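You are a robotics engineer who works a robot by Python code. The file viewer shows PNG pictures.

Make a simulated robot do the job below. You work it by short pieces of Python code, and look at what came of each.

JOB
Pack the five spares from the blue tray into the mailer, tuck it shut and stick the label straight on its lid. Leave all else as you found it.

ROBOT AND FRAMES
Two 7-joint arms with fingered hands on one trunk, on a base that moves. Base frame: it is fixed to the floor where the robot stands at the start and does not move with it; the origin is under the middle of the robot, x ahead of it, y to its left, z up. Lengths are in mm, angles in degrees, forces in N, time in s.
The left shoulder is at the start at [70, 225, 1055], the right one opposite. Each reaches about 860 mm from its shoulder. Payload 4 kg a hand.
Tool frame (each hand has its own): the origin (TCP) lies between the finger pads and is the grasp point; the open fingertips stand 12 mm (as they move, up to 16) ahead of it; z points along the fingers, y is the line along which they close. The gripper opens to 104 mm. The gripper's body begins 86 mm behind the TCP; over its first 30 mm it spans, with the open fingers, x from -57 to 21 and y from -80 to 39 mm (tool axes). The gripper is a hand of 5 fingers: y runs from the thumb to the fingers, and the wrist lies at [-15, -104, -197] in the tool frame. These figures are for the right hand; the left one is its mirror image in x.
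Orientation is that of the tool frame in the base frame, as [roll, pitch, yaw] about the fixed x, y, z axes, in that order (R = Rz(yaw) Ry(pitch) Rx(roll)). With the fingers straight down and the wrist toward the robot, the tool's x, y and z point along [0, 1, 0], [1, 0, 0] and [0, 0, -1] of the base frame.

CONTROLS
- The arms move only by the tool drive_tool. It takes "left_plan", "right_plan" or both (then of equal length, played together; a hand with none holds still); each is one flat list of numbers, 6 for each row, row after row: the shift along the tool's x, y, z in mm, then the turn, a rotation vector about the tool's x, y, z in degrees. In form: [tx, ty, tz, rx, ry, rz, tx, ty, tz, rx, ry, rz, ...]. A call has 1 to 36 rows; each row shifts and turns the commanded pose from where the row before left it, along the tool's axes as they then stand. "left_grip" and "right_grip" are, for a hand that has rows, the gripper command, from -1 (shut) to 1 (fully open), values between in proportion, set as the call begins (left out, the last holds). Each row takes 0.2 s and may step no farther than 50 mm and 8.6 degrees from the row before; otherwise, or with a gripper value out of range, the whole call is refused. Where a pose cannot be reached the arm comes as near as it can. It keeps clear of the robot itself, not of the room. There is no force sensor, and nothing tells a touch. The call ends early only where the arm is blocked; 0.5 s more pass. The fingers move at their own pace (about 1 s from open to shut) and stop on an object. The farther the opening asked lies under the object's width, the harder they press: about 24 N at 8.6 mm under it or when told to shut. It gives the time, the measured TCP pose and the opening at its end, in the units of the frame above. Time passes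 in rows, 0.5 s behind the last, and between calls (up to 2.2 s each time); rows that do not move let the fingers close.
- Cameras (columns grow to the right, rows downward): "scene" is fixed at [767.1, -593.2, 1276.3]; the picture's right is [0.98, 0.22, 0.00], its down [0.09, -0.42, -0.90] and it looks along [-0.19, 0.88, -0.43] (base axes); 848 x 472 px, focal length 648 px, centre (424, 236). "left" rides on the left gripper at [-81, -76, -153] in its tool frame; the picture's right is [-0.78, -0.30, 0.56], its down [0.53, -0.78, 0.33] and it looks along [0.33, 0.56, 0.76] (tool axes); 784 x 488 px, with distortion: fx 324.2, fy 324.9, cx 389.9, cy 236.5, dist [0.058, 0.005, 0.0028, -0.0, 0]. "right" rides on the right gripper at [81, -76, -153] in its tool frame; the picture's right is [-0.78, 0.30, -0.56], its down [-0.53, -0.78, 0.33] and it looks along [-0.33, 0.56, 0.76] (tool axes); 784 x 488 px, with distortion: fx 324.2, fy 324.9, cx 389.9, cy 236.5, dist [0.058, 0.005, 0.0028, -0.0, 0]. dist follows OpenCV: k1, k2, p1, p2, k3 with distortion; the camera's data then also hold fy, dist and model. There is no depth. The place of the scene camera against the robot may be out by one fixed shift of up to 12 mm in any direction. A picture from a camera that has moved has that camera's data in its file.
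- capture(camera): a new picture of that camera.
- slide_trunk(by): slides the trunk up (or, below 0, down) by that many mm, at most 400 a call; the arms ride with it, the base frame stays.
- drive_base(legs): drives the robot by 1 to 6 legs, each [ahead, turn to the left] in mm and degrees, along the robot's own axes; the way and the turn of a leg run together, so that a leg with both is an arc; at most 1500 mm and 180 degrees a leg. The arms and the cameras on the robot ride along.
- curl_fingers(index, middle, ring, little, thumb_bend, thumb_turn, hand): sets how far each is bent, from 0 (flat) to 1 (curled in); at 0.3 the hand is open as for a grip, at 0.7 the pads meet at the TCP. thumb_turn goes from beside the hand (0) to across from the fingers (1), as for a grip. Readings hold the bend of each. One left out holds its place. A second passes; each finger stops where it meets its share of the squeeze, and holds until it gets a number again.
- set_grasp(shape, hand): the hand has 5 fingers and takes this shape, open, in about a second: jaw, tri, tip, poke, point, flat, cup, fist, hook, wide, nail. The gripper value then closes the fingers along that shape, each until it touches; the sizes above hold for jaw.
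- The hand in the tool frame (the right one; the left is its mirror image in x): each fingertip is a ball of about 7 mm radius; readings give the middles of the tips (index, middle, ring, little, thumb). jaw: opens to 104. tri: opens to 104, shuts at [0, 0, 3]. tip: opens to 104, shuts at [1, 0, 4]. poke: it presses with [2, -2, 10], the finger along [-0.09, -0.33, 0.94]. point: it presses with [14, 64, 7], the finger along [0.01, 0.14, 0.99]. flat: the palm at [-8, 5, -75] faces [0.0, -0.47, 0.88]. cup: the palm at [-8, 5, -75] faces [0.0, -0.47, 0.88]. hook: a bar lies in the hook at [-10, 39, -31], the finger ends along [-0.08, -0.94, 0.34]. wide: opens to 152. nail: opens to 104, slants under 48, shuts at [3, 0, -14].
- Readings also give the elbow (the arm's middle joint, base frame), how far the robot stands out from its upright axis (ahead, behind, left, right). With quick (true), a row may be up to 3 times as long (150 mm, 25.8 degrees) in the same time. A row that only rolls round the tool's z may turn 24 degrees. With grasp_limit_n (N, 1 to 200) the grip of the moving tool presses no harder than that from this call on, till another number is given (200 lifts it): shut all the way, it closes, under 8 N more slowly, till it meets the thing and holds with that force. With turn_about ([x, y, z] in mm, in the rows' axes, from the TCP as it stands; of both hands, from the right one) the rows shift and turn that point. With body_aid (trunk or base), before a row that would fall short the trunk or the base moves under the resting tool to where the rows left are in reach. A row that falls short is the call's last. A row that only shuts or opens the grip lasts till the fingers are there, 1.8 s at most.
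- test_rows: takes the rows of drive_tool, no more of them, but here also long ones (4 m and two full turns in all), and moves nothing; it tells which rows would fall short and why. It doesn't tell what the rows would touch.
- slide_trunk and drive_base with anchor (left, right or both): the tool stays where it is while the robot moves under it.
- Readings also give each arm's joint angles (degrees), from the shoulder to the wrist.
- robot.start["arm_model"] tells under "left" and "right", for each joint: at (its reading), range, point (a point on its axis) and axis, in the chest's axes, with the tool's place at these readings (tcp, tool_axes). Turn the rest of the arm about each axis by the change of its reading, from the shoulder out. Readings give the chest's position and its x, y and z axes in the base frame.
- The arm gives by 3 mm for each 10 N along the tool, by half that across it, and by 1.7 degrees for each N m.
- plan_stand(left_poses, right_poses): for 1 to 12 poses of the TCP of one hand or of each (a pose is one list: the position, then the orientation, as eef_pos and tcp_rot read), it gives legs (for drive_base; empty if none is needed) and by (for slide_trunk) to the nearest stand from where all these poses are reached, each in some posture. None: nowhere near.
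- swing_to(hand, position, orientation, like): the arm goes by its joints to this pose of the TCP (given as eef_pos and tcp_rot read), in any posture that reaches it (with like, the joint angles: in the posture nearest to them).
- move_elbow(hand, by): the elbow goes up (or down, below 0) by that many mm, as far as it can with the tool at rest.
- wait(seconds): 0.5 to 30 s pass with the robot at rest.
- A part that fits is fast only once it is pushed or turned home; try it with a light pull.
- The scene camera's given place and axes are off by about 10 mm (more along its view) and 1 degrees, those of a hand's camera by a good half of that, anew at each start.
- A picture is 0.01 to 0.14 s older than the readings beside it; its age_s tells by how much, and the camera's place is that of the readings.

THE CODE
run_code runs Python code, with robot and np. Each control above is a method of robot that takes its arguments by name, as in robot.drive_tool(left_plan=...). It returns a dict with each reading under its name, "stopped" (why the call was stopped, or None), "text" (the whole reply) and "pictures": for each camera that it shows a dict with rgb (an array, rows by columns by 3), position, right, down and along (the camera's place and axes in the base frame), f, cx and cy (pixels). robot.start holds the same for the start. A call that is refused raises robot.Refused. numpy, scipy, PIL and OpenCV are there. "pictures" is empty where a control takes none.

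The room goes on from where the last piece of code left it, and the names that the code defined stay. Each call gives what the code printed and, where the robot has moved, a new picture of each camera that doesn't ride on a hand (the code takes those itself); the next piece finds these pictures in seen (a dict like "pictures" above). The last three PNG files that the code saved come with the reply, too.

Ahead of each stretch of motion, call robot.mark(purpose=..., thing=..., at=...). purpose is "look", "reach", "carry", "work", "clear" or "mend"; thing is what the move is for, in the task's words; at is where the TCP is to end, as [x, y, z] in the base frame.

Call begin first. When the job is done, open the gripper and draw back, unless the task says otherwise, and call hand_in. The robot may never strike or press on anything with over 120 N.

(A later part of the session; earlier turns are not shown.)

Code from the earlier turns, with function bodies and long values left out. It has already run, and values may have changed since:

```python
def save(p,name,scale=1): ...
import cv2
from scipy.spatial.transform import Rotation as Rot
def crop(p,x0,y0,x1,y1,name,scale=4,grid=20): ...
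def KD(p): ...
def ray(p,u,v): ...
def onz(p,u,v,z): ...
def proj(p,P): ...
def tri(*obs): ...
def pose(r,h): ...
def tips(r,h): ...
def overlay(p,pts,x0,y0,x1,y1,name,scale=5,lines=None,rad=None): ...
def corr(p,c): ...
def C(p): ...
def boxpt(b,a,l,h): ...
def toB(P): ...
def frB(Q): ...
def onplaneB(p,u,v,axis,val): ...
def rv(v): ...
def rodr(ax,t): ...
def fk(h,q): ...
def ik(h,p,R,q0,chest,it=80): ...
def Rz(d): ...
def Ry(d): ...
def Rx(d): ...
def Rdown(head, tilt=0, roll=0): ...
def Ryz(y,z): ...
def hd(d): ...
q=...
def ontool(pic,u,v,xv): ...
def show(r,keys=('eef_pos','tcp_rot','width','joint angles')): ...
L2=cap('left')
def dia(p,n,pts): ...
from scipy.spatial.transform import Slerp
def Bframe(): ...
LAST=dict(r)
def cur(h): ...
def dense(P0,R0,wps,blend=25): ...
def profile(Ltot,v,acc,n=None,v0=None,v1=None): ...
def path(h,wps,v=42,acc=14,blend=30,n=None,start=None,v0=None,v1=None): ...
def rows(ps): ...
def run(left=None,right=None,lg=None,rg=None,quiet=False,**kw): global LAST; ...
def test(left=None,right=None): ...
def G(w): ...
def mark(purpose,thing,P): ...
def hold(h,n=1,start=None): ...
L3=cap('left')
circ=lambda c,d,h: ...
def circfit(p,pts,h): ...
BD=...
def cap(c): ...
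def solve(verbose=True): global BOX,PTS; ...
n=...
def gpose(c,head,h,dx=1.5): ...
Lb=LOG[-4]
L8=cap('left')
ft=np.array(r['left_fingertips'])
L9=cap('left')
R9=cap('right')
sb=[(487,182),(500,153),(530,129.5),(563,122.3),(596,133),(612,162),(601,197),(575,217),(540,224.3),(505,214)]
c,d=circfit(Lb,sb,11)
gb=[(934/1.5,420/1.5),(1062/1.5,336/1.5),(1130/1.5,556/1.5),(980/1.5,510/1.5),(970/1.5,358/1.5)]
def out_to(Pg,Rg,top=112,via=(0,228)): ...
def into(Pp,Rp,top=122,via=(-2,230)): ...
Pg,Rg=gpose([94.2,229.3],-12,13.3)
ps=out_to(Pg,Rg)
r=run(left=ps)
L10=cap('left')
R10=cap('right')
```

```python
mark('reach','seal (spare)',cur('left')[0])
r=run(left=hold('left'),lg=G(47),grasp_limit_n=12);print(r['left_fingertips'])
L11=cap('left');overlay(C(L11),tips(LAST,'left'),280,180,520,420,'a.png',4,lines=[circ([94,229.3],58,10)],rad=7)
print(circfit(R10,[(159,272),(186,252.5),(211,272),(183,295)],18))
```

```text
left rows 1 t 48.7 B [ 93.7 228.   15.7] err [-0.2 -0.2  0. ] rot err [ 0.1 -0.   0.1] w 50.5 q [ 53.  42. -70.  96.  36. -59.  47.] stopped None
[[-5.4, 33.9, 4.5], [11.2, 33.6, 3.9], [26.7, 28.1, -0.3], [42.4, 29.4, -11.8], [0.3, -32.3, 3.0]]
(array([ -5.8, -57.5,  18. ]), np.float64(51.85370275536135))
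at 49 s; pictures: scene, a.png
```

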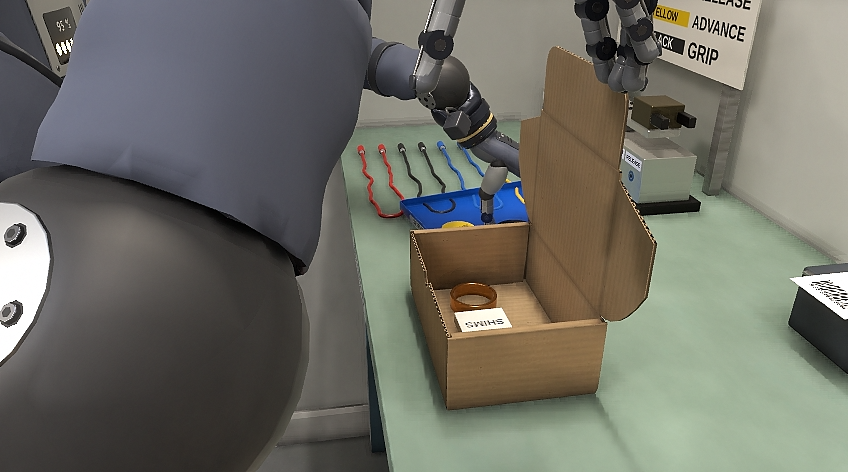

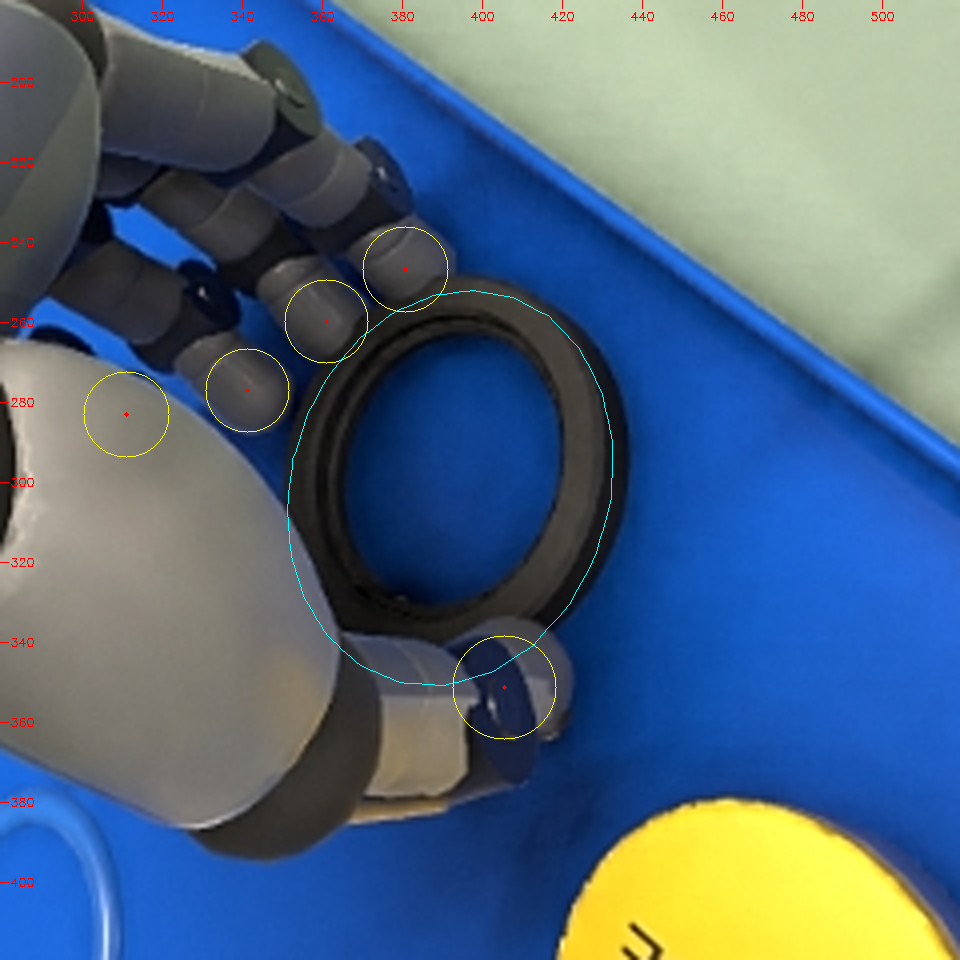

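```python
Pp,Rp=gpose([-8,1.5],-8,15.7+11,dx=1.0);Pp=Pp-Rp[:,1]*2
mark('carry','seal (spare) into the mailer',Pp)
p0,R0_=cur('left')
r=run(left=path('left',[(p0+[0,0,30],R0_)],v=14,acc=8,v1=10));print(r['left_fingertips'])
L12=cap('left');overlay(C(L12),tips(LAST,'left'),280,180,520,420,'a.png',4,rad=7)
```

```text
left rows 4 t 49.9 B [ 93.2 228.4  43.7] err [-0.6  0.5 -2. ] rot err [-0.1 -0.   0. ] w 49.9 q [ 55.  43. -69.  98.  39. -62.  46.] stopped None
[[-6.7, 34.1, 4.2], [11.2, 33.6, 3.9], [26.7, 28.1, -0.3], [42.4, 29.4, -11.8], [0.3, -32.3, 3.0]]
at 50 s; pictures: scene, a.png
```

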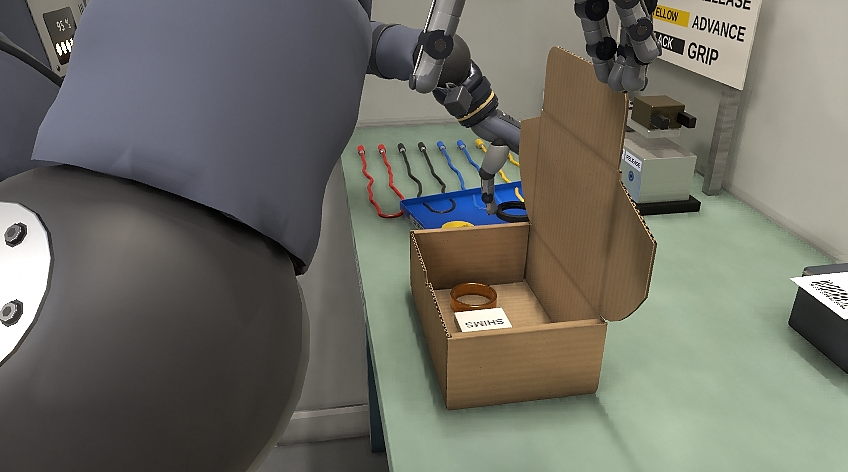

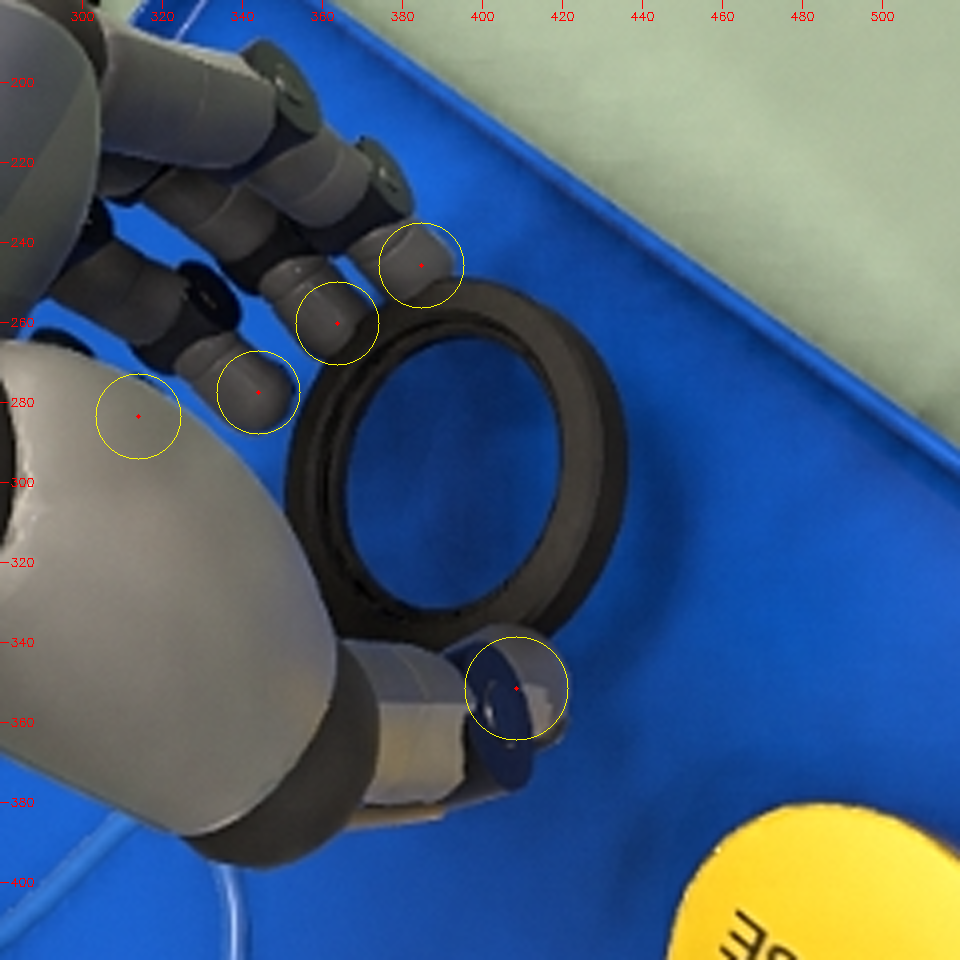

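```python
print('bush',circfit(R10,[(33.5,223),(108.5,222),(72,199.5),(68,246)],18))
ys=np.array([(350.7,302),(391,250),(430,290),(383,339)])
# seal centre in the tool frame
p0,R0_=cur('left');c,d=circfit(L12,ys,toB(p0)[2]-4.5);ct=(frB(c)-p0)@R0_;print('seal in hand',ct,d)
Rp=Rdown(-8);Pp=frB([-8,0.5,26.5])-Rp[:,0]*ct[0]-Rp[:,1]*ct[1]
g=toB(Pp);b0=toB(p0)
ps=path('left',[(frB([b0[0]-6,b0[1]+1,62]),R0_),(frB([-2,230,112]),R0_),(frB([g[0]-1,g[1],124]),Rp),(Pp,Rp)],v=38,acc=11,blend=30)
print(np.array([toB(p) for p,R in ps]).T)
mark('carry','seal (spare) into the mailer',Pp)
r=run(left=ps)
L13=cap('left');crop(L13,280,140,560,420,'a.png',4)
```

```text
bush (array([-6.9, 56.9, 18. ]), np.float64(52.78928798279587))
seal in hand [2.1 4.7 4.5] 55.499148120309755
[[ 93.2  90.1  80.4  58.2  27.3   2.   -3.9  -5.8  -7.6  -9.5 -11.3 -13.1 -13.7 -13.4 -13.2 -13.  -13. ]
 [228.4 228.7 229.3 229.6 229.7 222.9 192.5 157.1 121.6  86.2  50.7  16.3  -0.2  -0.9  -0.9  -0.9  -0.9]
 [ 43.7  49.8  62.9  78.2  95.6 109.9 113.9 115.8 117.6 119.5 121.3 122.  104.   69.7  45.   30.6  26.5]]
left rows 16 t 53.6 B [-13.   -0.4  26.6] err [-0.   0.6  0.1] rot err [0.2 0.1 0. ] w 49.9 q [ 54.  13. -82. 101.  20. -87.  75.] stopped None
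at 54 s; pictures: scene, a.png
```

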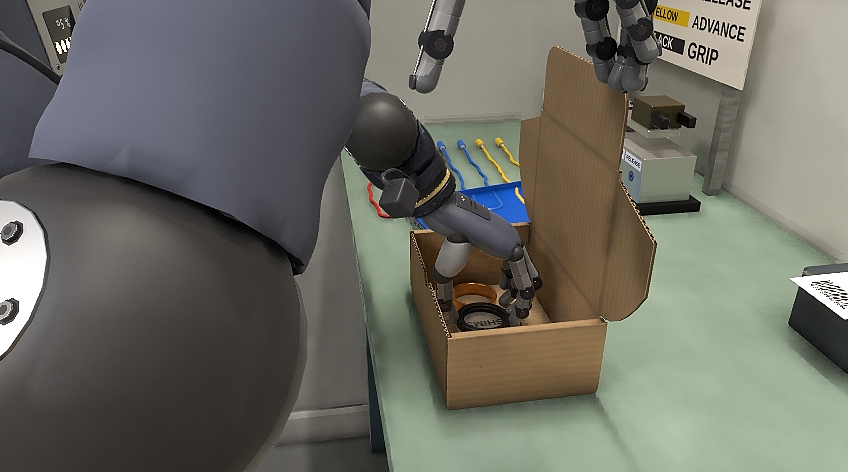

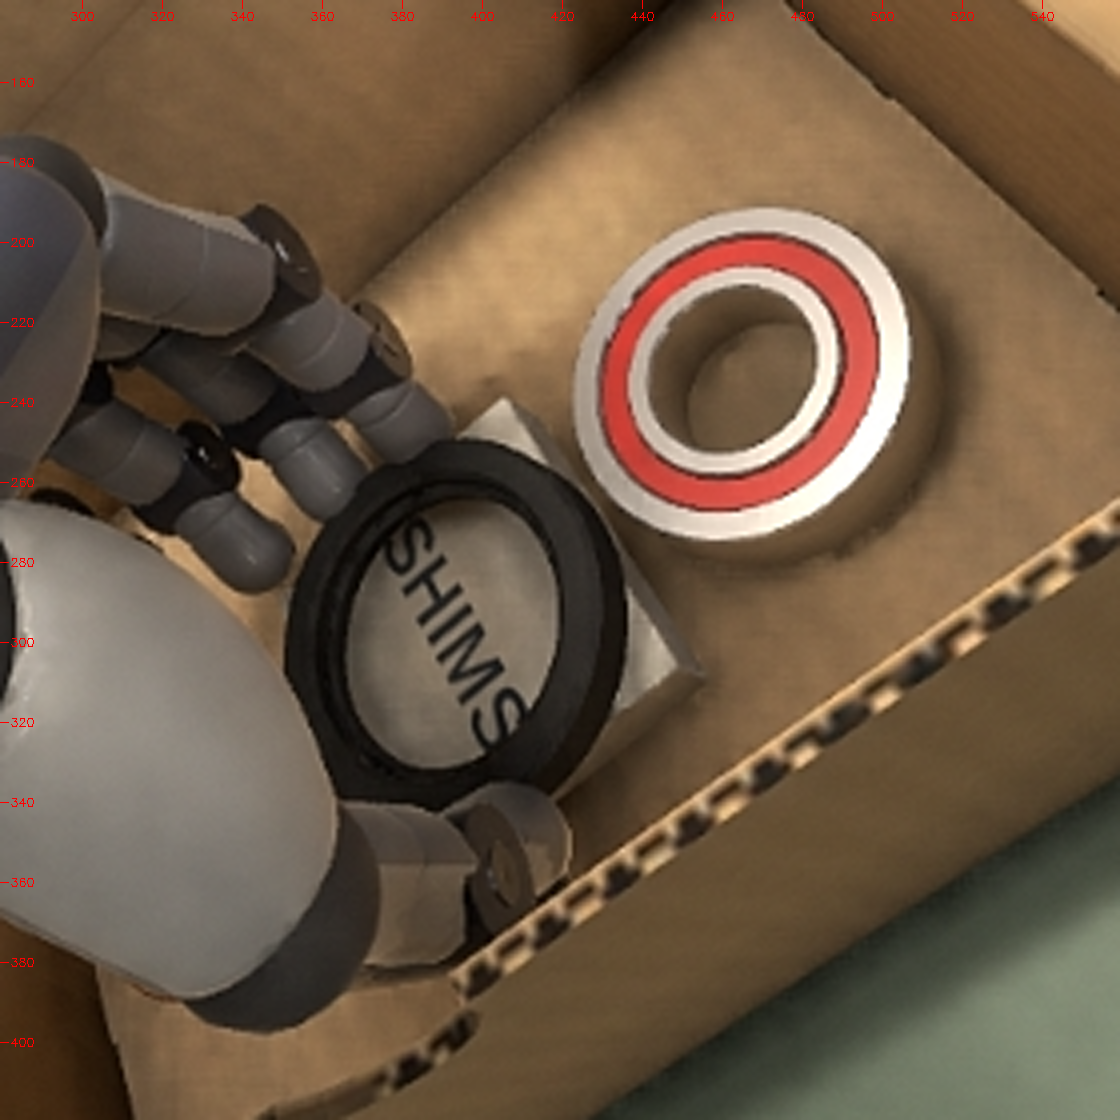

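```python
mark('clear','seal (spare)',cur('left')[0])
r=run(left=hold('left'),lg=G(64))
Pg,Rg=gpose([13,228.2],-45,16.3)
ps=out_to(Pg,Rg,via=None);print(np.array([toB(p) for p,R in ps]).T);print(test(left=ps)['text'])
mark('reach','grease tin (spare)',Pg)
r=run(left=ps);print(r['left_fingertips'])
L14=cap('left');overlay(C(L14),tips(LAST,'left'),280,120,620,440,'a.png',3,lines=[circ([13,228.2],49,18)],rad=7);R14=cap('right');crop(R14,0,60,360,380,'b.png',3)
```

```text
left rows 1 t 54.7 B [-13.7  -0.8  27.3] err [-0.7 -0.4  0.7] rot err [0. 0. 0.] w 65.1 q [ 54.  13. -82. 101.  20. -87.  75.] stopped None
[[-13.7 -13.7 -13.7 -13.7 -13.1 -10.4  -7.2  -4.1  -0.9   2.2   5.4   8.5  10.7  11.9  12.3]
 [ -0.8  -0.8  -0.8  -0.8   6.9  41.5  81.2 120.9 160.7 200.1 225.  226.8 226.8 226.8 226.8]
 [ 27.3  34.9  53.4  82.7 114.6 118.5 117.1 115.7 114.3 112.6  96.9  61.8  35.8  20.6  16.3]]
every row is in reach
left fingertips at the last pose, as now bent (base frame): [[658.0, 194.0, 873.0], [664.0, 210.0, 873.0], [670.0, 225.0, 877.0], [678.0, 239.0, 889.0], [587.0, 229.0, 874.0]]
left rows 14 t 58.0 B [ 13.5 226.3  15.8] err [ 1.2 -0.5 -0.5] rot err [-0.2  0.2  0.4] w 65.7 q [ 51.  54. -72. 106.  60. -45.   8.] stopped None
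[[-6.1, 38.8, 4.3], [10.8, 39.3, 4.0], [26.7, 39.0, -0.3], [42.5, 42.4, -13.6], [0.4, -39.6, 3.0]]
at 58 s; pictures: scene, a.png, b.png
```

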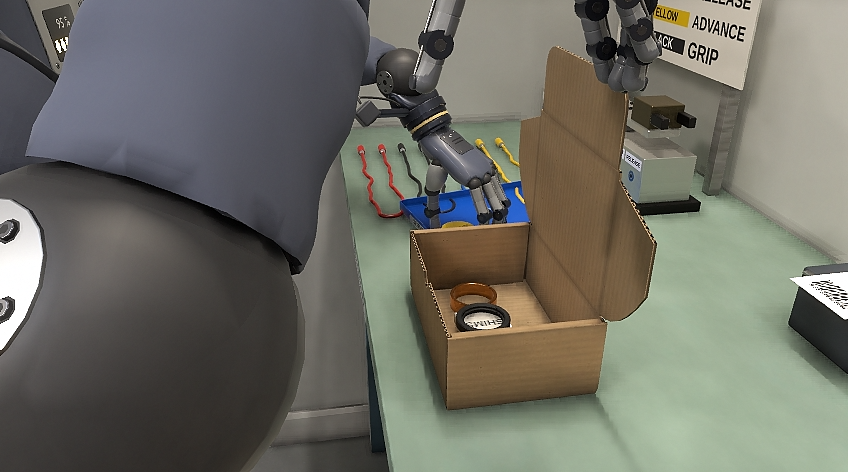

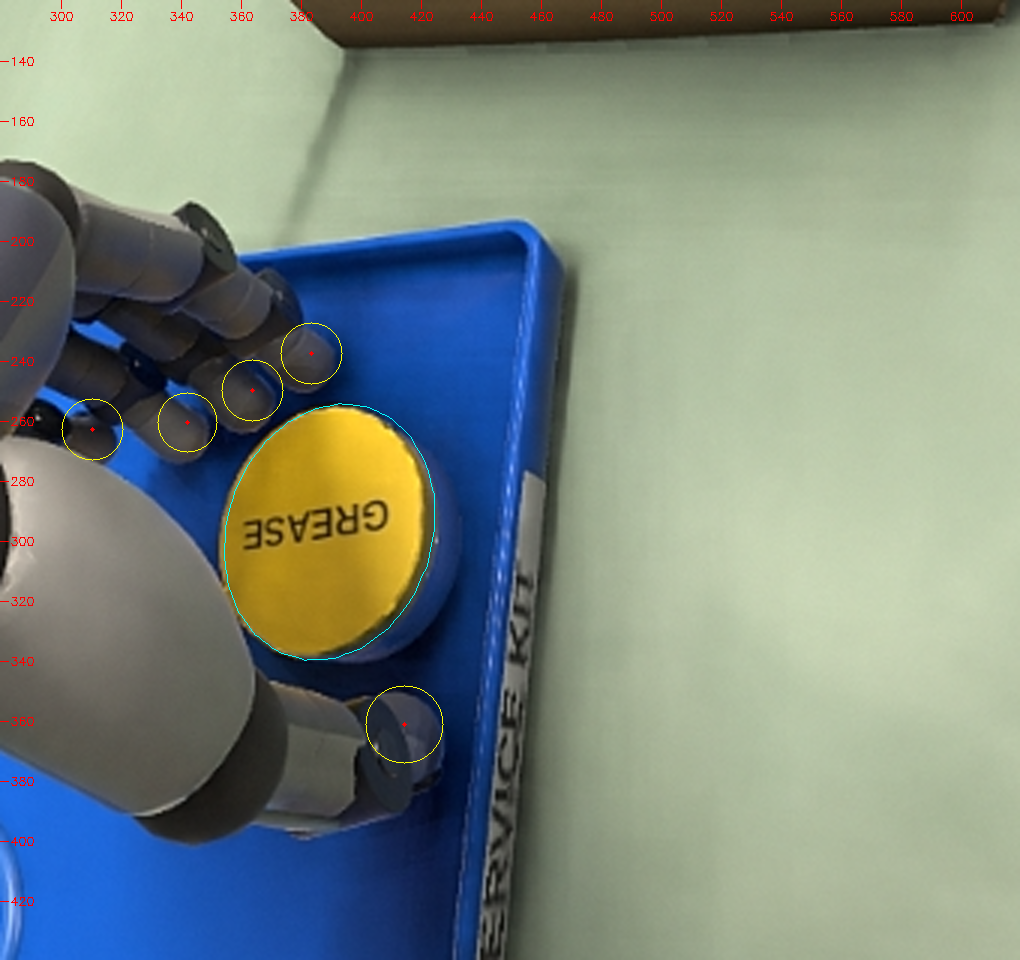

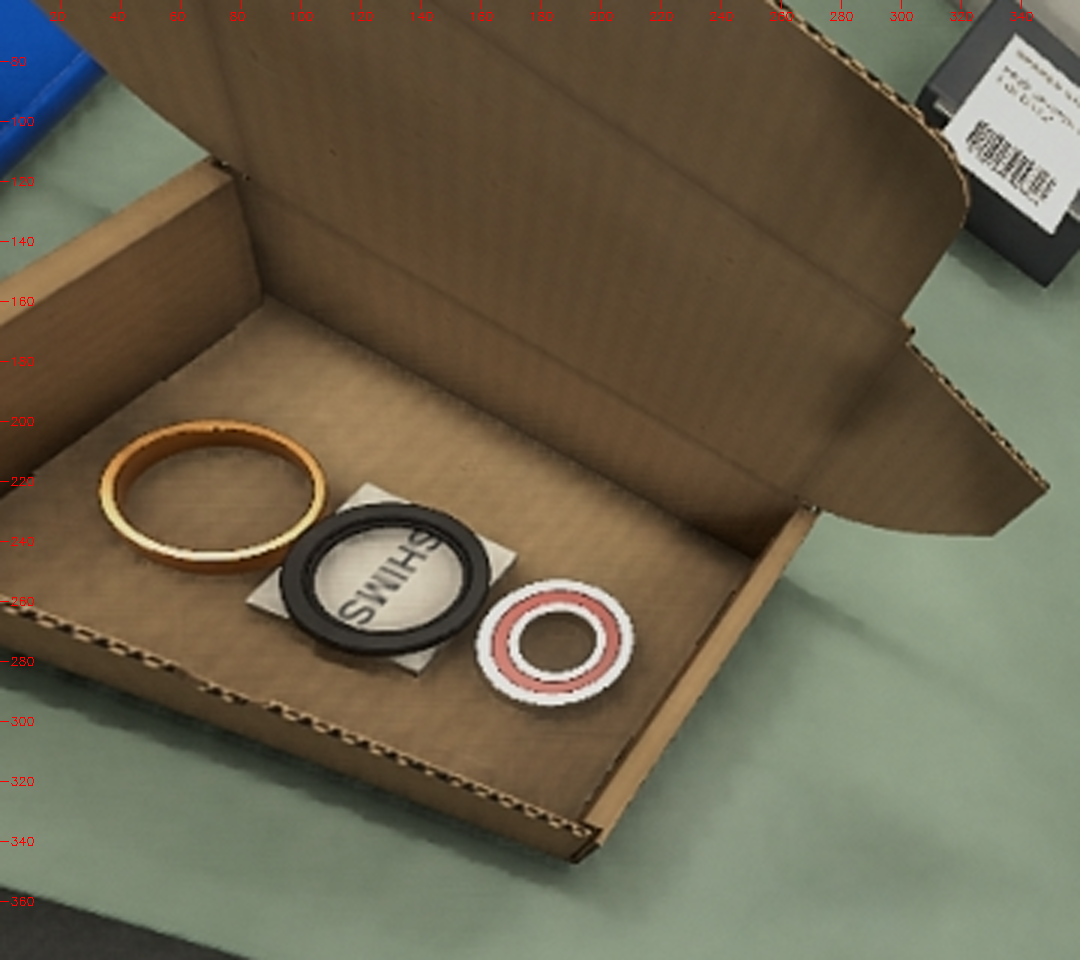

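```python
mark('reach','grease tin (spare)',cur('left')[0])
r=run(left=hold('left'),lg=G(38),grasp_limit_n=15);print(r['left_fingertips'])
ft=np.array(r['left_fingertips'])
if ft[0,1]-ft[4,1]>54:
    Pp,Rp=gpose([-6,-56.5],-18,30.6,dx=1.5)
    ps=into(Pp,Rp,top=118,via=None);print(np.array([toB(p) for p,R in ps]).T);t=test(left=ps);print(t['text'])
    mark('carry','grease tin (spare) into the mailer',Pp)
    r=run(left=ps)
L15=cap('left');save(L15,'a.png',1.5);R15=cap('right');crop(R15,0,60,360,380,'b.png',3)
```

```text
left rows 1 t 59.3 B [ 13.7 226.5  15.4] err [ 0.2  0.1 -0.4] rot err [0. 0. 0.] w 38.0 q [ 51.  54. -72. 106.  60. -45.   8.] stopped None
[[-7.4, 27.0, 3.1], [11.6, 26.6, 4.6], [26.6, 21.0, -0.3], [43.3, 22.2, -11.2], [0.5, -27.8, 3.5]]
[[ 13.7  13.   11.4   8.8   5.8   3.8   1.9   0.1  -1.7  -3.5  -5.4  -6.7  -6.5  -6.2  -6.   -6. ]
 [226.5 226.5 226.5 226.4 219.1 183.6 142.6 101.6  60.6  19.6 -21.3 -53.6 -58.1 -58.1 -58.1 -58.1]
 [ 15.4  23.5  43.4  75.  108.8 115.5 116.9 118.4 119.8 121.3 122.6 115.1  79.8  51.7  35.3  30.6]]
every row is in reach
left fingertips at the last pose, as now bent (base frame): [[746.0, -59.0, 888.0], [744.0, -41.0, 888.0], [736.0, -26.0, 892.0], [737.0, -10.0, 904.0], [691.0, -57.0, 890.0]]
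left rows 15 t 62.9 B [ -4.7 -58.5  30.9] err [ 1.3 -0.4  0.3] rot err [-0.   0.  -0.4] w 40.2 q [ 57.   5. -83.  92.  24. -80.  68.] stopped None
at 63 s; pictures: scene, a.png, b.png
```

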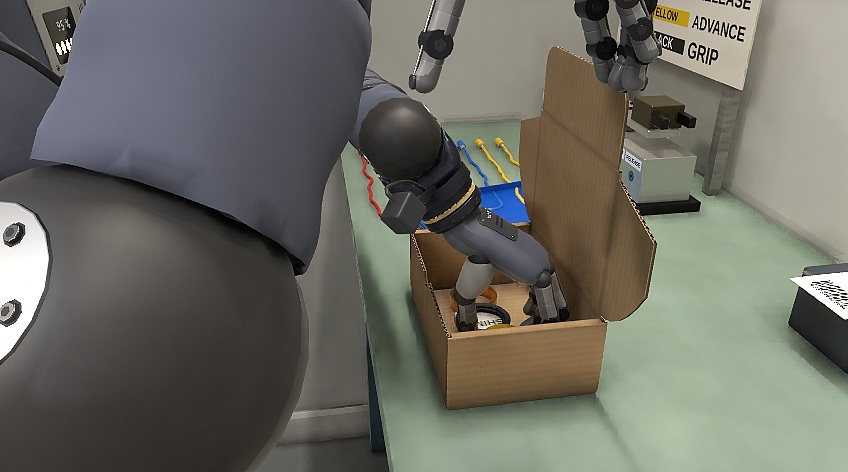

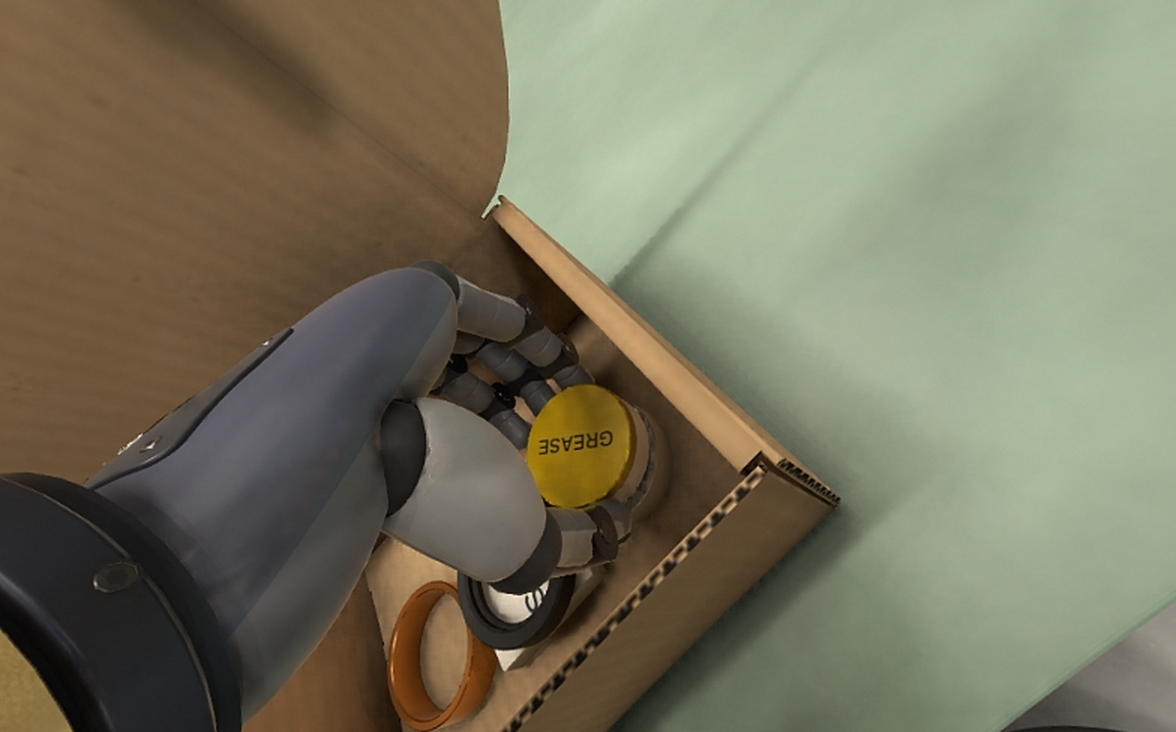

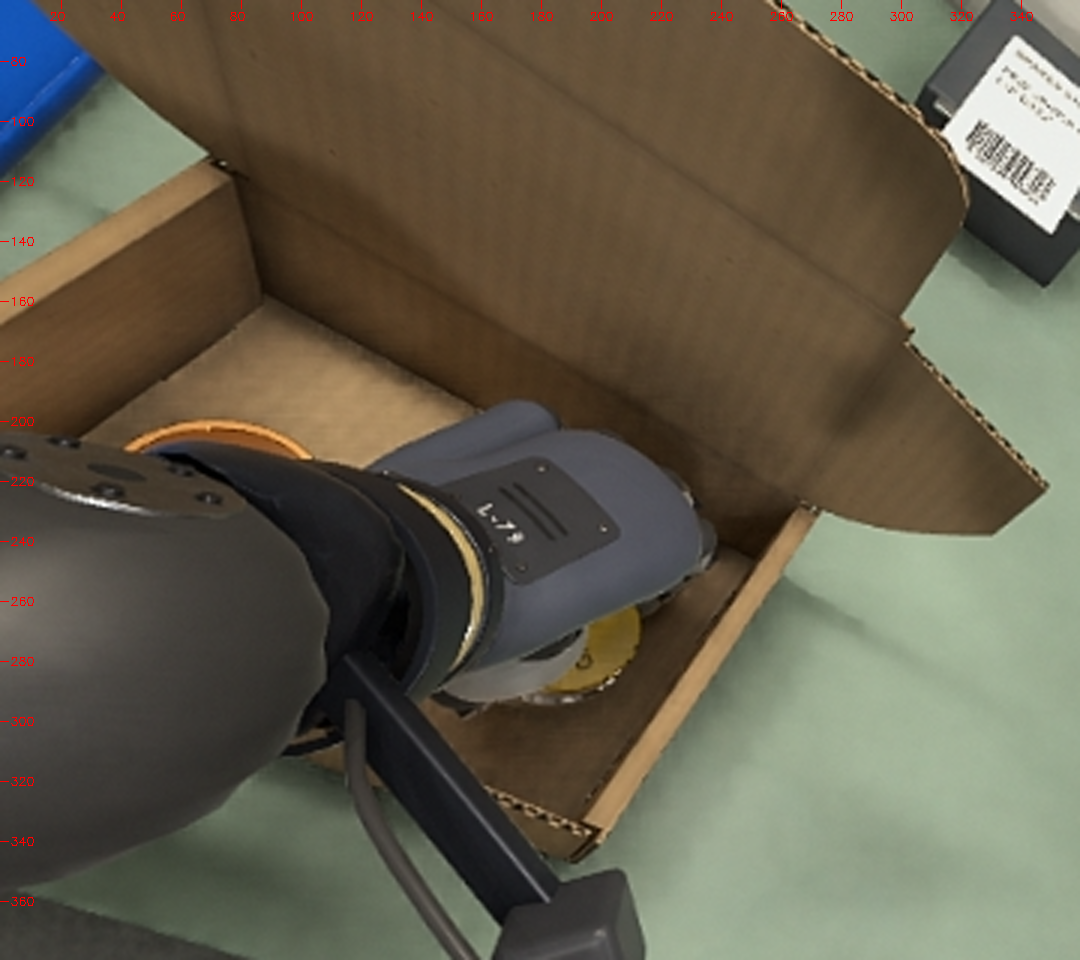

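```python
HB=np.array([71.0,0,80.0]);LL=139.5;TL=71;WL=99.3
EL=np.array([0,1.,0])
def lidax(phi):
    f=np.radians(phi);return np.array([-np.sin(f),0,np.cos(f)]),np.array([-np.cos(f),0,-np.sin(f)])
def wingpose(sg,phi,beta,psi,p=35,s=93,w=53,back=0):
    es,en=lidax(phi);b=np.radians(beta);q=np.radians(psi);pp=np.radians(p)
    ew=np.cos(b)*sg*EL+np.sin(b)*en
    y=-np.cos(q)*en+np.sin(q)*sg*EL;z0=-(np.cos(q)*sg*EL+np.sin(q)*en);z=np.cos(pp)*z0-np.sin(pp)*es
    Q=HB+s*es+sg*WL*EL+w*ew
    return frB(Q-(3.5+back)*z),Ryz(y,z)
def handS(h,w):
    t=w/104;L=lambda a,b:np.array(a,float)*(1-t)+np.array(b,float)*t
    ch={'index':[([-10,29,-81],11),(L([-9,26,-36],[-9,45,-38]),9.5),(L([-7,14,-14],[-7,53,-14]),8.5),(L([-6,7,4],[-6,59,3]),7)],
     'middle':[([9,36,-85],11),(L([10,40,-37],[10,64,-42]),9.5),(L([11,20,-14],[11,62,-15]),8.5),(L([11,7,4],[11,59,4]),7)],
     'ring':[([28,32,-85],11),(L([28,36,-40],[28,59,-44]),9.5),(L([28,20,-18],[28,61,-19]),8.5),(L([27,8,0],[28,60,0]),7)],
     'little':[([46,22,-85],11),(L([45,24,-48],[45,42,-52]),9),(L([43,17,-28],[44,51,-34]),8),(L([42,10,-12],[43,57,-19]),7)],
     'thumb':[([0,-32,-100],16),(L([0,-23,-72],[0,-38,-72]),16),(L([0,-19,-48],[0,-42,-49]),12),(L([0,-15,-19],[0,-52,-20]),10),(L([0,-8,3],[0,-60,2]),7.5)],
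     'palm1':[([-6,22,-88],15),([0,-55,-140],22)],'palm2':[([18,26,-90],15),([15,-55,-140],24)],'palm3':[([42,15,-90],15),([35,-55,-135],22)],
     'wrist':[([15,-71,-153],38),([15,-104,-197],42)],'cam':[([-20,-100,-175],12),([-75,-88,-168],14),([-86,-85,-165],25)]}
    P=[];R=[];N=[]
    for n,c in ch.items():
        for (a,ra),(b,rb) in zip(c[:-1],c[1:]):
            for u in np.linspace(0,1,4): P.append(np.array(a)*(1-u)+np.array(b)*u);R.append(ra*(1-u)+rb*u);N.append(n)
    P=np.array(P,float)
    if h=='right': P[:,0]*=-1
    return P,np.array(R),N
from matplotlib.path import Path as MP
WING=[(0,2),(10,4),(30,15),(50,35),(67,61),(67,109),(0,134)]
TUCK=[(-94,0),(-94,50),(-90,62),(-80,70),(80,70),(90,62),(94,50),(94,0)]
def grid(poly,step=3):
    poly=np.array(poly,float);lo,hi=poly.min(0),poly.max(0)
    g=np.stack(np.meshgrid(np.arange(lo[0],hi[0],step),np.arange(lo[1],hi[1],step)),-1).reshape(-1,2);g=g[MP(poly).contains_points(g)]
    e=np.concatenate([np.linspace(poly[i],poly[(i+1)%len(poly)],int(np.linalg.norm(poly[i]-poly[(i+1)%len(poly)])/2)+2) for i in range(len(poly))]);return np.concatenate([g,e])
gW,gT,gL=grid(WING),grid(TUCK),grid([(-99,0),(-99,LL),(99,LL),(99,0)])
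gS,gF=grid([(-72,0),(-72,79),(72,79),(72,0)]),grid([(-109,0),(-109,78),(109,78),(109,0)])
WALLS=np.concatenate([np.c_[gS[:,0],np.full(len(gS),l),gS[:,1]] for l in(-108,-103,103,108)]+[np.c_[np.full(len(gF),a),gF] for a in(-71,71)])
from scipy.spatial import cKDTree
def boxparts(phi,bL,bR,gam):
    es,en=lidax(phi);out={'walls':WALLS,'lid':HB+gL[:,:1]*EL+gL[:,1:]*es}
    for n,sg,b in(('wingL',1,bL),('wingR',-1,bR)):
        ew=np.cos(np.radians(b))*sg*EL+np.sin(np.radians(b))*en;out[n]=HB+sg*WL*EL+gW[:,:1]*ew+gW[:,1:]*es
    et=lidax(phi+gam)[0];out['tuck']=HB+LL*es+gT[:,:1]*EL+gT[:,1:]*et
    return out
def boxlines(phi,bL,bR,gam):
    es,en=lidax(phi);ls=[]
    ls.append([HB+l*EL+s*es for l,s in[(-99,0),(-99,LL),(99,LL),(99,0),(-99,0)]])
    for sg,b in((1,bL),(-1,bR)):
        ew=np.cos(np.radians(b))*sg*EL+np.sin(np.radians(b))*en;ls.append([HB+sg*WL*EL+w*ew+s*es for w,s in WING])
    et=lidax(phi+gam)[0];ls.append([HB+LL*es+l*EL+d*et for l,d in TUCK])
    for h in(0,79): ls.append([[a,l,h] for a,l in[(-72.3,-109.5),(-72.3,109.5),(72.8,109.5),(72.8,-109.5),(-72.3,-109.5)]])
    return [frB(np.array(L,float)) for L in ls]
def hw(h,ps,w):
    P,R,N=handS(h,w);return toB(ps[0]+P@ps[1].T),R,N
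def clear(h,ps,w,state,lim=12):
    Q,R,N=hw(h,ps,w);o={}
    for n,G_ in boxparts(*state).items():
        d=cKDTree(G_).query(Q)[0]-R-1.5;i=d.argmin()
        if d[i]<lim: o[n]=(N[i],round(float(d[i]),1))
    d=Q[:,2]-R;d[Q[:,0]+R<-131]=999;i=d.argmin()
    if d[i]<lim: o['bench']=(N[i],round(float(d[i]),1))
    return o
def between(pl,wl,pr,wr):
    A,Ra,Na=hw('left',pl,wl);B,Rb,Nb=hw('right',pr,wr);D=np.linalg.norm(A[:,None]-B[None],axis=2)-Ra[:,None]-Rb[None];i,j=np.unravel_index(D.argmin(),D.shape);return Na[i],Nb[j],round(float(D[i,j]))
def chest(): return np.array(LAST['chest position']),np.array(LAST['chest axes']).T
print(LAST['chest position'],LAST['chest axes'])
q={h:LAST[h+'_joint angles'] for h in('left','right')}
for phi,b,psi in [(0,0,10),(0,45,40),(0,95,69),(20,95,69),(42,95,69)]:
    pl,pr=wingpose(1,phi,b,psi),wingpose(-1,phi,b,psi)
    print(phi,b,toB(pl[0]),clear('left',pl,3,(phi,b,b,0)),between(pl,3,pr,3))
    for h,pp in(('left',pl),('right',pr)):
        q[h],e,Pj=ik(h,*pp,q[h],chest());print('   ',h,np.round(q[h]),round(e,1),'elbow',toB(Pj[3]),'wrist',toB(Pj[5]))
b0=toB(cur('left')[0]);Rl0=cur('left')[1];Wl=wingpose(1,0,0,10);Wr=wingpose(-1,0,0,10)
sl=Slerp([0,1],Rot.from_matrix([Rl0,Wl[1]]));sr=Slerp([0,1],Rot.from_matrix([cur('right')[1],Wr[1]]))
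wl=[(frB([b0[0]-3,b0[1],122]),Rl0),(frB([-12,150,165]),sl(0.65).as_matrix()),(frB([20,222,200]),sl(0.92).as_matrix()),wingpose(1,0,0,10,back=52),Wl]
pl=path('left',wl,v=44,acc=12,blend=30);n=len(pl)-1
wr=[(frB([35,-225,235]),sr(0.75).as_matrix()),wingpose(-1,0,0,10,back=52),Wr]
pr=path('right',wr,v=30,acc=4,blend=30,n=n)
for a,b in zip(pl,pr): print(toB(a[0]),clear('left',a,60,(0,0,0,0)),toB(b[0]),clear('right',b,44,(0,0,0,0)),between(a,60,b,44))
print(test(left=pl,right=pr)['text'])
```

```text
Traceback (most recent call last):
  File "code32", line 27, in <module>
    from matplotlib.path import Path as MP
ModuleNotFoundError: No module named 'matplotlib'
at 63 s; pictures: none, as the robot has not moved
```

```python
WING=[(0,2),(10,4),(30,15),(50,35),(67,61),(67,109),(0,134)]
TUCK=[(-94,0),(-94,50),(-90,62),(-80,70),(80,70),(90,62),(94,50),(94,0)]
def grid(poly,step=3):
    poly=np.array(poly,float);lo,hi=poly.min(0),poly.max(0)
    g=np.stack(np.meshgrid(np.arange(lo[0],hi[0],step),np.arange(lo[1],hi[1],step)),-1).reshape(-1,2);pc=poly.astype(np.float32)
    g=g[[cv2.pointPolygonTest(pc,(float(x),float(y)),False)>=0 for x,y in g]]
    e=np.concatenate([np.linspace(poly[i],poly[(i+1)%len(poly)],int(np.linalg.norm(poly[i]-poly[(i+1)%len(poly)])/2)+2) for i in range(len(poly))]);return np.concatenate([g,e])
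gW,gT,gL=grid(WING),grid(TUCK),grid([(-99,0),(-99,LL),(99,LL),(99,0)])
gS,gF=grid([(-72,0),(-72,77.5),(72,77.5),(72,0)]),grid([(-108,0),(-108,76.5),(108,76.5),(108,0)])
WALLS=np.concatenate([np.c_[gS[:,0],np.full(len(gS),l),gS[:,1]] for l in(-108,-103,103,108)]+[np.c_[np.full(len(gF),a),gF] for a in(-71,71)])
from scipy.spatial import cKDTree
def boxparts(phi,bL,bR,gam):
    es,en=lidax(phi);out={'walls':WALLS,'lid':HB+gL[:,:1]*EL+gL[:,1:]*es}
    for n,sg,b in(('wingL',1,bL),('wingR',-1,bR)):
        ew=np.cos(np.radians(b))*sg*EL+np.sin(np.radians(b))*en;out[n]=HB+sg*WL*EL+gW[:,:1]*ew+gW[:,1:]*es
    et=lidax(phi+gam)[0];out['tuck']=HB+LL*es+gT[:,:1]*EL+gT[:,1:]*et
    return out
def boxlines(phi,bL,bR,gam):
    es,en=lidax(phi);ls=[]
    ls.append([HB+l*EL+s*es for l,s in[(-99,0),(-99,LL),(99,LL),(99,0),(-99,0)]])
    for sg,b in((1,bL),(-1,bR)):
        ew=np.cos(np.radians(b))*sg*EL+np.sin(np.radians(b))*en;ls.append([HB+sg*WL*EL+w*ew+s*es for w,s in WING])
    et=lidax(phi+gam)[0];ls.append([HB+LL*es+l*EL+d*et for l,d in TUCK])
    for h in(0,79): ls.append([[a,l,h] for a,l in[(-72.3,-109.5),(-72.3,109.5),(72.8,109.5),(72.8,-109.5),(-72.3,-109.5)]])
    return [frB(np.array(L,float)) for L in ls]
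def hw(h,ps,w):
    P,R,N=handS(h,w);return toB(ps[0]+P@ps[1].T),R,N
def clear(h,ps,w,state,lim=12):
    Q,R,N=hw(h,ps,w);o={}
    for n,G_ in boxparts(*state).items():
        d=cKDTree(G_).query(Q)[0]-R-1.5;i=d.argmin()
        if d[i]<lim: o[n]=(N[i],round(float(d[i]),1))
    d=Q[:,2]-R;d[Q[:,0]+R<-131]=999;i=d.argmin()
    if d[i]<lim: o['bench']=(N[i],round(float(d[i]),1))
    return o
def between(pl,wl,pr,wr):
    A,Ra,Na=hw('left',pl,wl);B,Rb,Nb=hw('right',pr,wr);D=np.linalg.norm(A[:,None]-B[None],axis=2)-Ra[:,None]-Rb[None];i,j=np.unravel_index(D.argmin(),D.shape);return Na[i],Nb[j],round(float(D[i,j]))
def chest(): return np.array(LAST['chest position']),np.array(LAST['chest axes']).T
print(LAST['chest position'],LAST['chest axes'])
q={h:LAST[h+'_joint angles'] for h in('left','right')}
for phi,b,psi in [(0,0,10),(0,45,40),(0,95,69),(20,95,69),(42,95,69)]:
    pl,pr=wingpose(1,phi,b,psi),wingpose(-1,phi,b,psi)
    print(phi,b,toB(pl[0]),clear('left',pl,3,(phi,b,b,0)),between(pl,3,pr,3))
    for h,pp in(('left',pl),('right',pr)):
        q[h],e,Pj=ik(h,*pp,q[h],chest());print('   ',h,np.round(q[h]),round(e,1),'elbow',toB(Pj[3]),'wrist',toB(Pj[5]))
b0=toB(cur('left')[0]);Rl0=cur('left')[1];Wl=wingpose(1,0,0,10);Wr=wingpose(-1,0,0,10)
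sl=Slerp([0,1],Rot.from_matrix([Rl0,Wl[1]]));sr=Slerp([0,1],Rot.from_matrix([cur('right')[1],Wr[1]]))
wl=[(frB([b0[0]-3,b0[1],122]),Rl0),(frB([-12,150,165]),sl(0.65).as_matrix()),(frB([20,222,200]),sl(0.92).as_matrix()),wingpose(1,0,0,10,back=52),Wl]
pl=path('left',wl,v=44,acc=12,blend=30);n=len(pl)-1
wr=[(frB([35,-225,235]),sr(0.75).as_matrix()),wingpose(-1,0,0,10,back=52),Wr]
pr=path('right',wr,v=30,acc=4,blend=30,n=n)
for a,b in zip(pl,pr): print(toB(a[0]),clear('left',a,60,(0,0,0,0)),toB(b[0]),clear('right',b,44,(0,0,0,0)),between(a,60,b,44))
print(test(left=pl,right=pr)['text'])
```

```text
[217.8, -139.4, 1253.6] [[0.9226, 0.3858, -0.0001], [-0.3858, 0.9226, 0.0003], [0.0002, -0.0002, 1.0]]
0 0 [ 70.5 155.1 175. ] {'wingL': ('middle', -1.1)} ('index', 'index', 286)
    left [ 42.  51. -51. 114.  44. -38.  89.] 0.0 elbow [-271.3  530.9  238. ] wrist [-61.9 304.5 275.9]
    right [ 17.  43.  -9. 108.  68. -54.  47.] 0.3 elbow [-339.8 -387.9  164.7] wrist [ -62.  -304.5  276. ]
0 45 [ 31.7 139.  175. ] {'wingL': ('index', -0.3)} ('thumb', 'thumb', 247)
    left [ 28.  34. -47. 130.  -2. -78. 119.] 0.2 elbow [-283.1  457.8  151.3] wrist [-157.9  202.2  275.9]
    right [  5.  29.  -8. 132.  15. -67.  88.] 0.0 elbow [-386.8 -324.9  105.8] wrist [-157.6 -202.2  275.9]
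0 95 [ 15.5  95.7 175. ] {'wingL': ('thumb', -2.9)} ('wrist', 'wrist', 35)
    left [  29.    8.  -57.  120.  -35. -111.  127.] 0.0 elbow [-257.7  310.5  110.2] wrist [-180.7   59.2  275.9]
    right [  7.   5. -27. 132. -36. -89. 103.] 0.1 elbow [-372.9 -186.7   67.5] wrist [-180.8  -59.3  275.8]
20 95 [-13.6  95.7 150.3] {'wingL': ('thumb', -2.9)} ('wrist', 'wrist', 35)
    left [ 20.  14. -68. 117. -59. -98. 145.] 0.0 elbow [-310.7  346.6   89.7] wrist [-232.5   59.2  178. ]
    right [-11.  12. -31. 129. -60. -62. 131.] 0.0 elbow [-473.8 -222.    69.5] wrist [-232.5  -59.2  178. ]
42 95 [-33.8  95.7 113.5] {'walls': ('little', 2.0), 'wingL': ('thumb', -2.9)} ('wrist', 'wrist', 35)
    left [ 15.  16. -74. 100. -84. -94. 172.] 0.2 elbow [-338.9  354.9   82.1] wrist [-247.2   59.2   57.2]
    right [ -5.  26. -48. 111. -91. -71. 172.] 22.7 elbow [-446.3 -295.8   88.8] wrist [-247.2  -59.4   57.2]
[ -4.7 -58.5  30.9] {'walls': ('ring', 9.3), 'lid': ('ring', 10.4)} [ -46.5 -183.   320.1] {} ('cam', 'thumb', 111)
[ -4.9 -58.5  39.2] {'walls': ('ring', 10.1), 'lid': ('ring', 9.6)} [ -45.  -183.8  318.4] {} ('cam', 'thumb', 104)
[ -5.6 -58.5  59.5] {'lid': ('ring', 10.2)} [ -41.2 -185.8  314.5] {} ('cam', 'thumb', 87)
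[ -6.7 -58.4  91.7] {'lid': ('ring', 11.3)} [ -35.2 -188.9  308.2] {} ('cam', 'thumb', 68)
[ -7.9 -44.1 123.5] {} [ -26.9 -193.1  299.6] {} ('cam', 'thumb', 79)
[ -8.8  -3.7 133.3] {} [ -16.5 -198.5  288.7] {} ('cam', 'thumb', 138)
[ -9.7  38.1 141.9] {} [  -3.8 -205.   275.5] {} ('cam', 'cam', 192)
[-10.5  80.  150.6] {} [  11.1 -212.7  259.9] {} ('cam', 'cam', 260)
[-11.4 121.8 159.2] {} [  27.6 -220.9  242.7] {} ('index', 'thumb', 325)
[ -6.4 161.1 170.8] {} [  42.1 -217.6  227.4] {} ('index', 'thumb', 356)
[  8.5 196.  187.4] {} [  54.5 -205.4  214. ] {} ('index', 'thumb', 378)
[ 30.7 213.9 200.5] {} [  62.8 -191.8  201.7] {} ('thumb', 'thumb', 378)
[ 59.7 194.  200.4] {} [  66.7 -176.3  190.1] {} ('thumb', 'thumb', 340)
[ 67.4 172.4 187.3] {} [  68.9 -164.2  181.5] {} ('thumb', 'thumb', 306)
[ 69.8 159.  177.7] {} [  70.1 -157.1  176.4] {} ('thumb', 'thumb', 285)
[ 70.5 155.1 175. ] {} [  70.5 -155.1  175. ] {} ('thumb', 'thumb', 280)
every row is in reach
left fingertips at the last pose, as now bent (base frame): [[731.0, 180.0, 1039.0], [724.0, 188.0, 1025.0], [712.0, 195.0, 1014.0], [705.0, 212.0, 1008.0], [681.0, 153.0, 1035.0]]
right fingertips at the last pose, as now bent (base frame): [[879.0, -95.0, 1040.0], [882.0, -104.0, 1025.0], [885.0, -116.0, 1014.0], [889.0, -140.0, 1012.0], [766.0, -126.0, 1036.0]]
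at 63 s; pictures: scene
```

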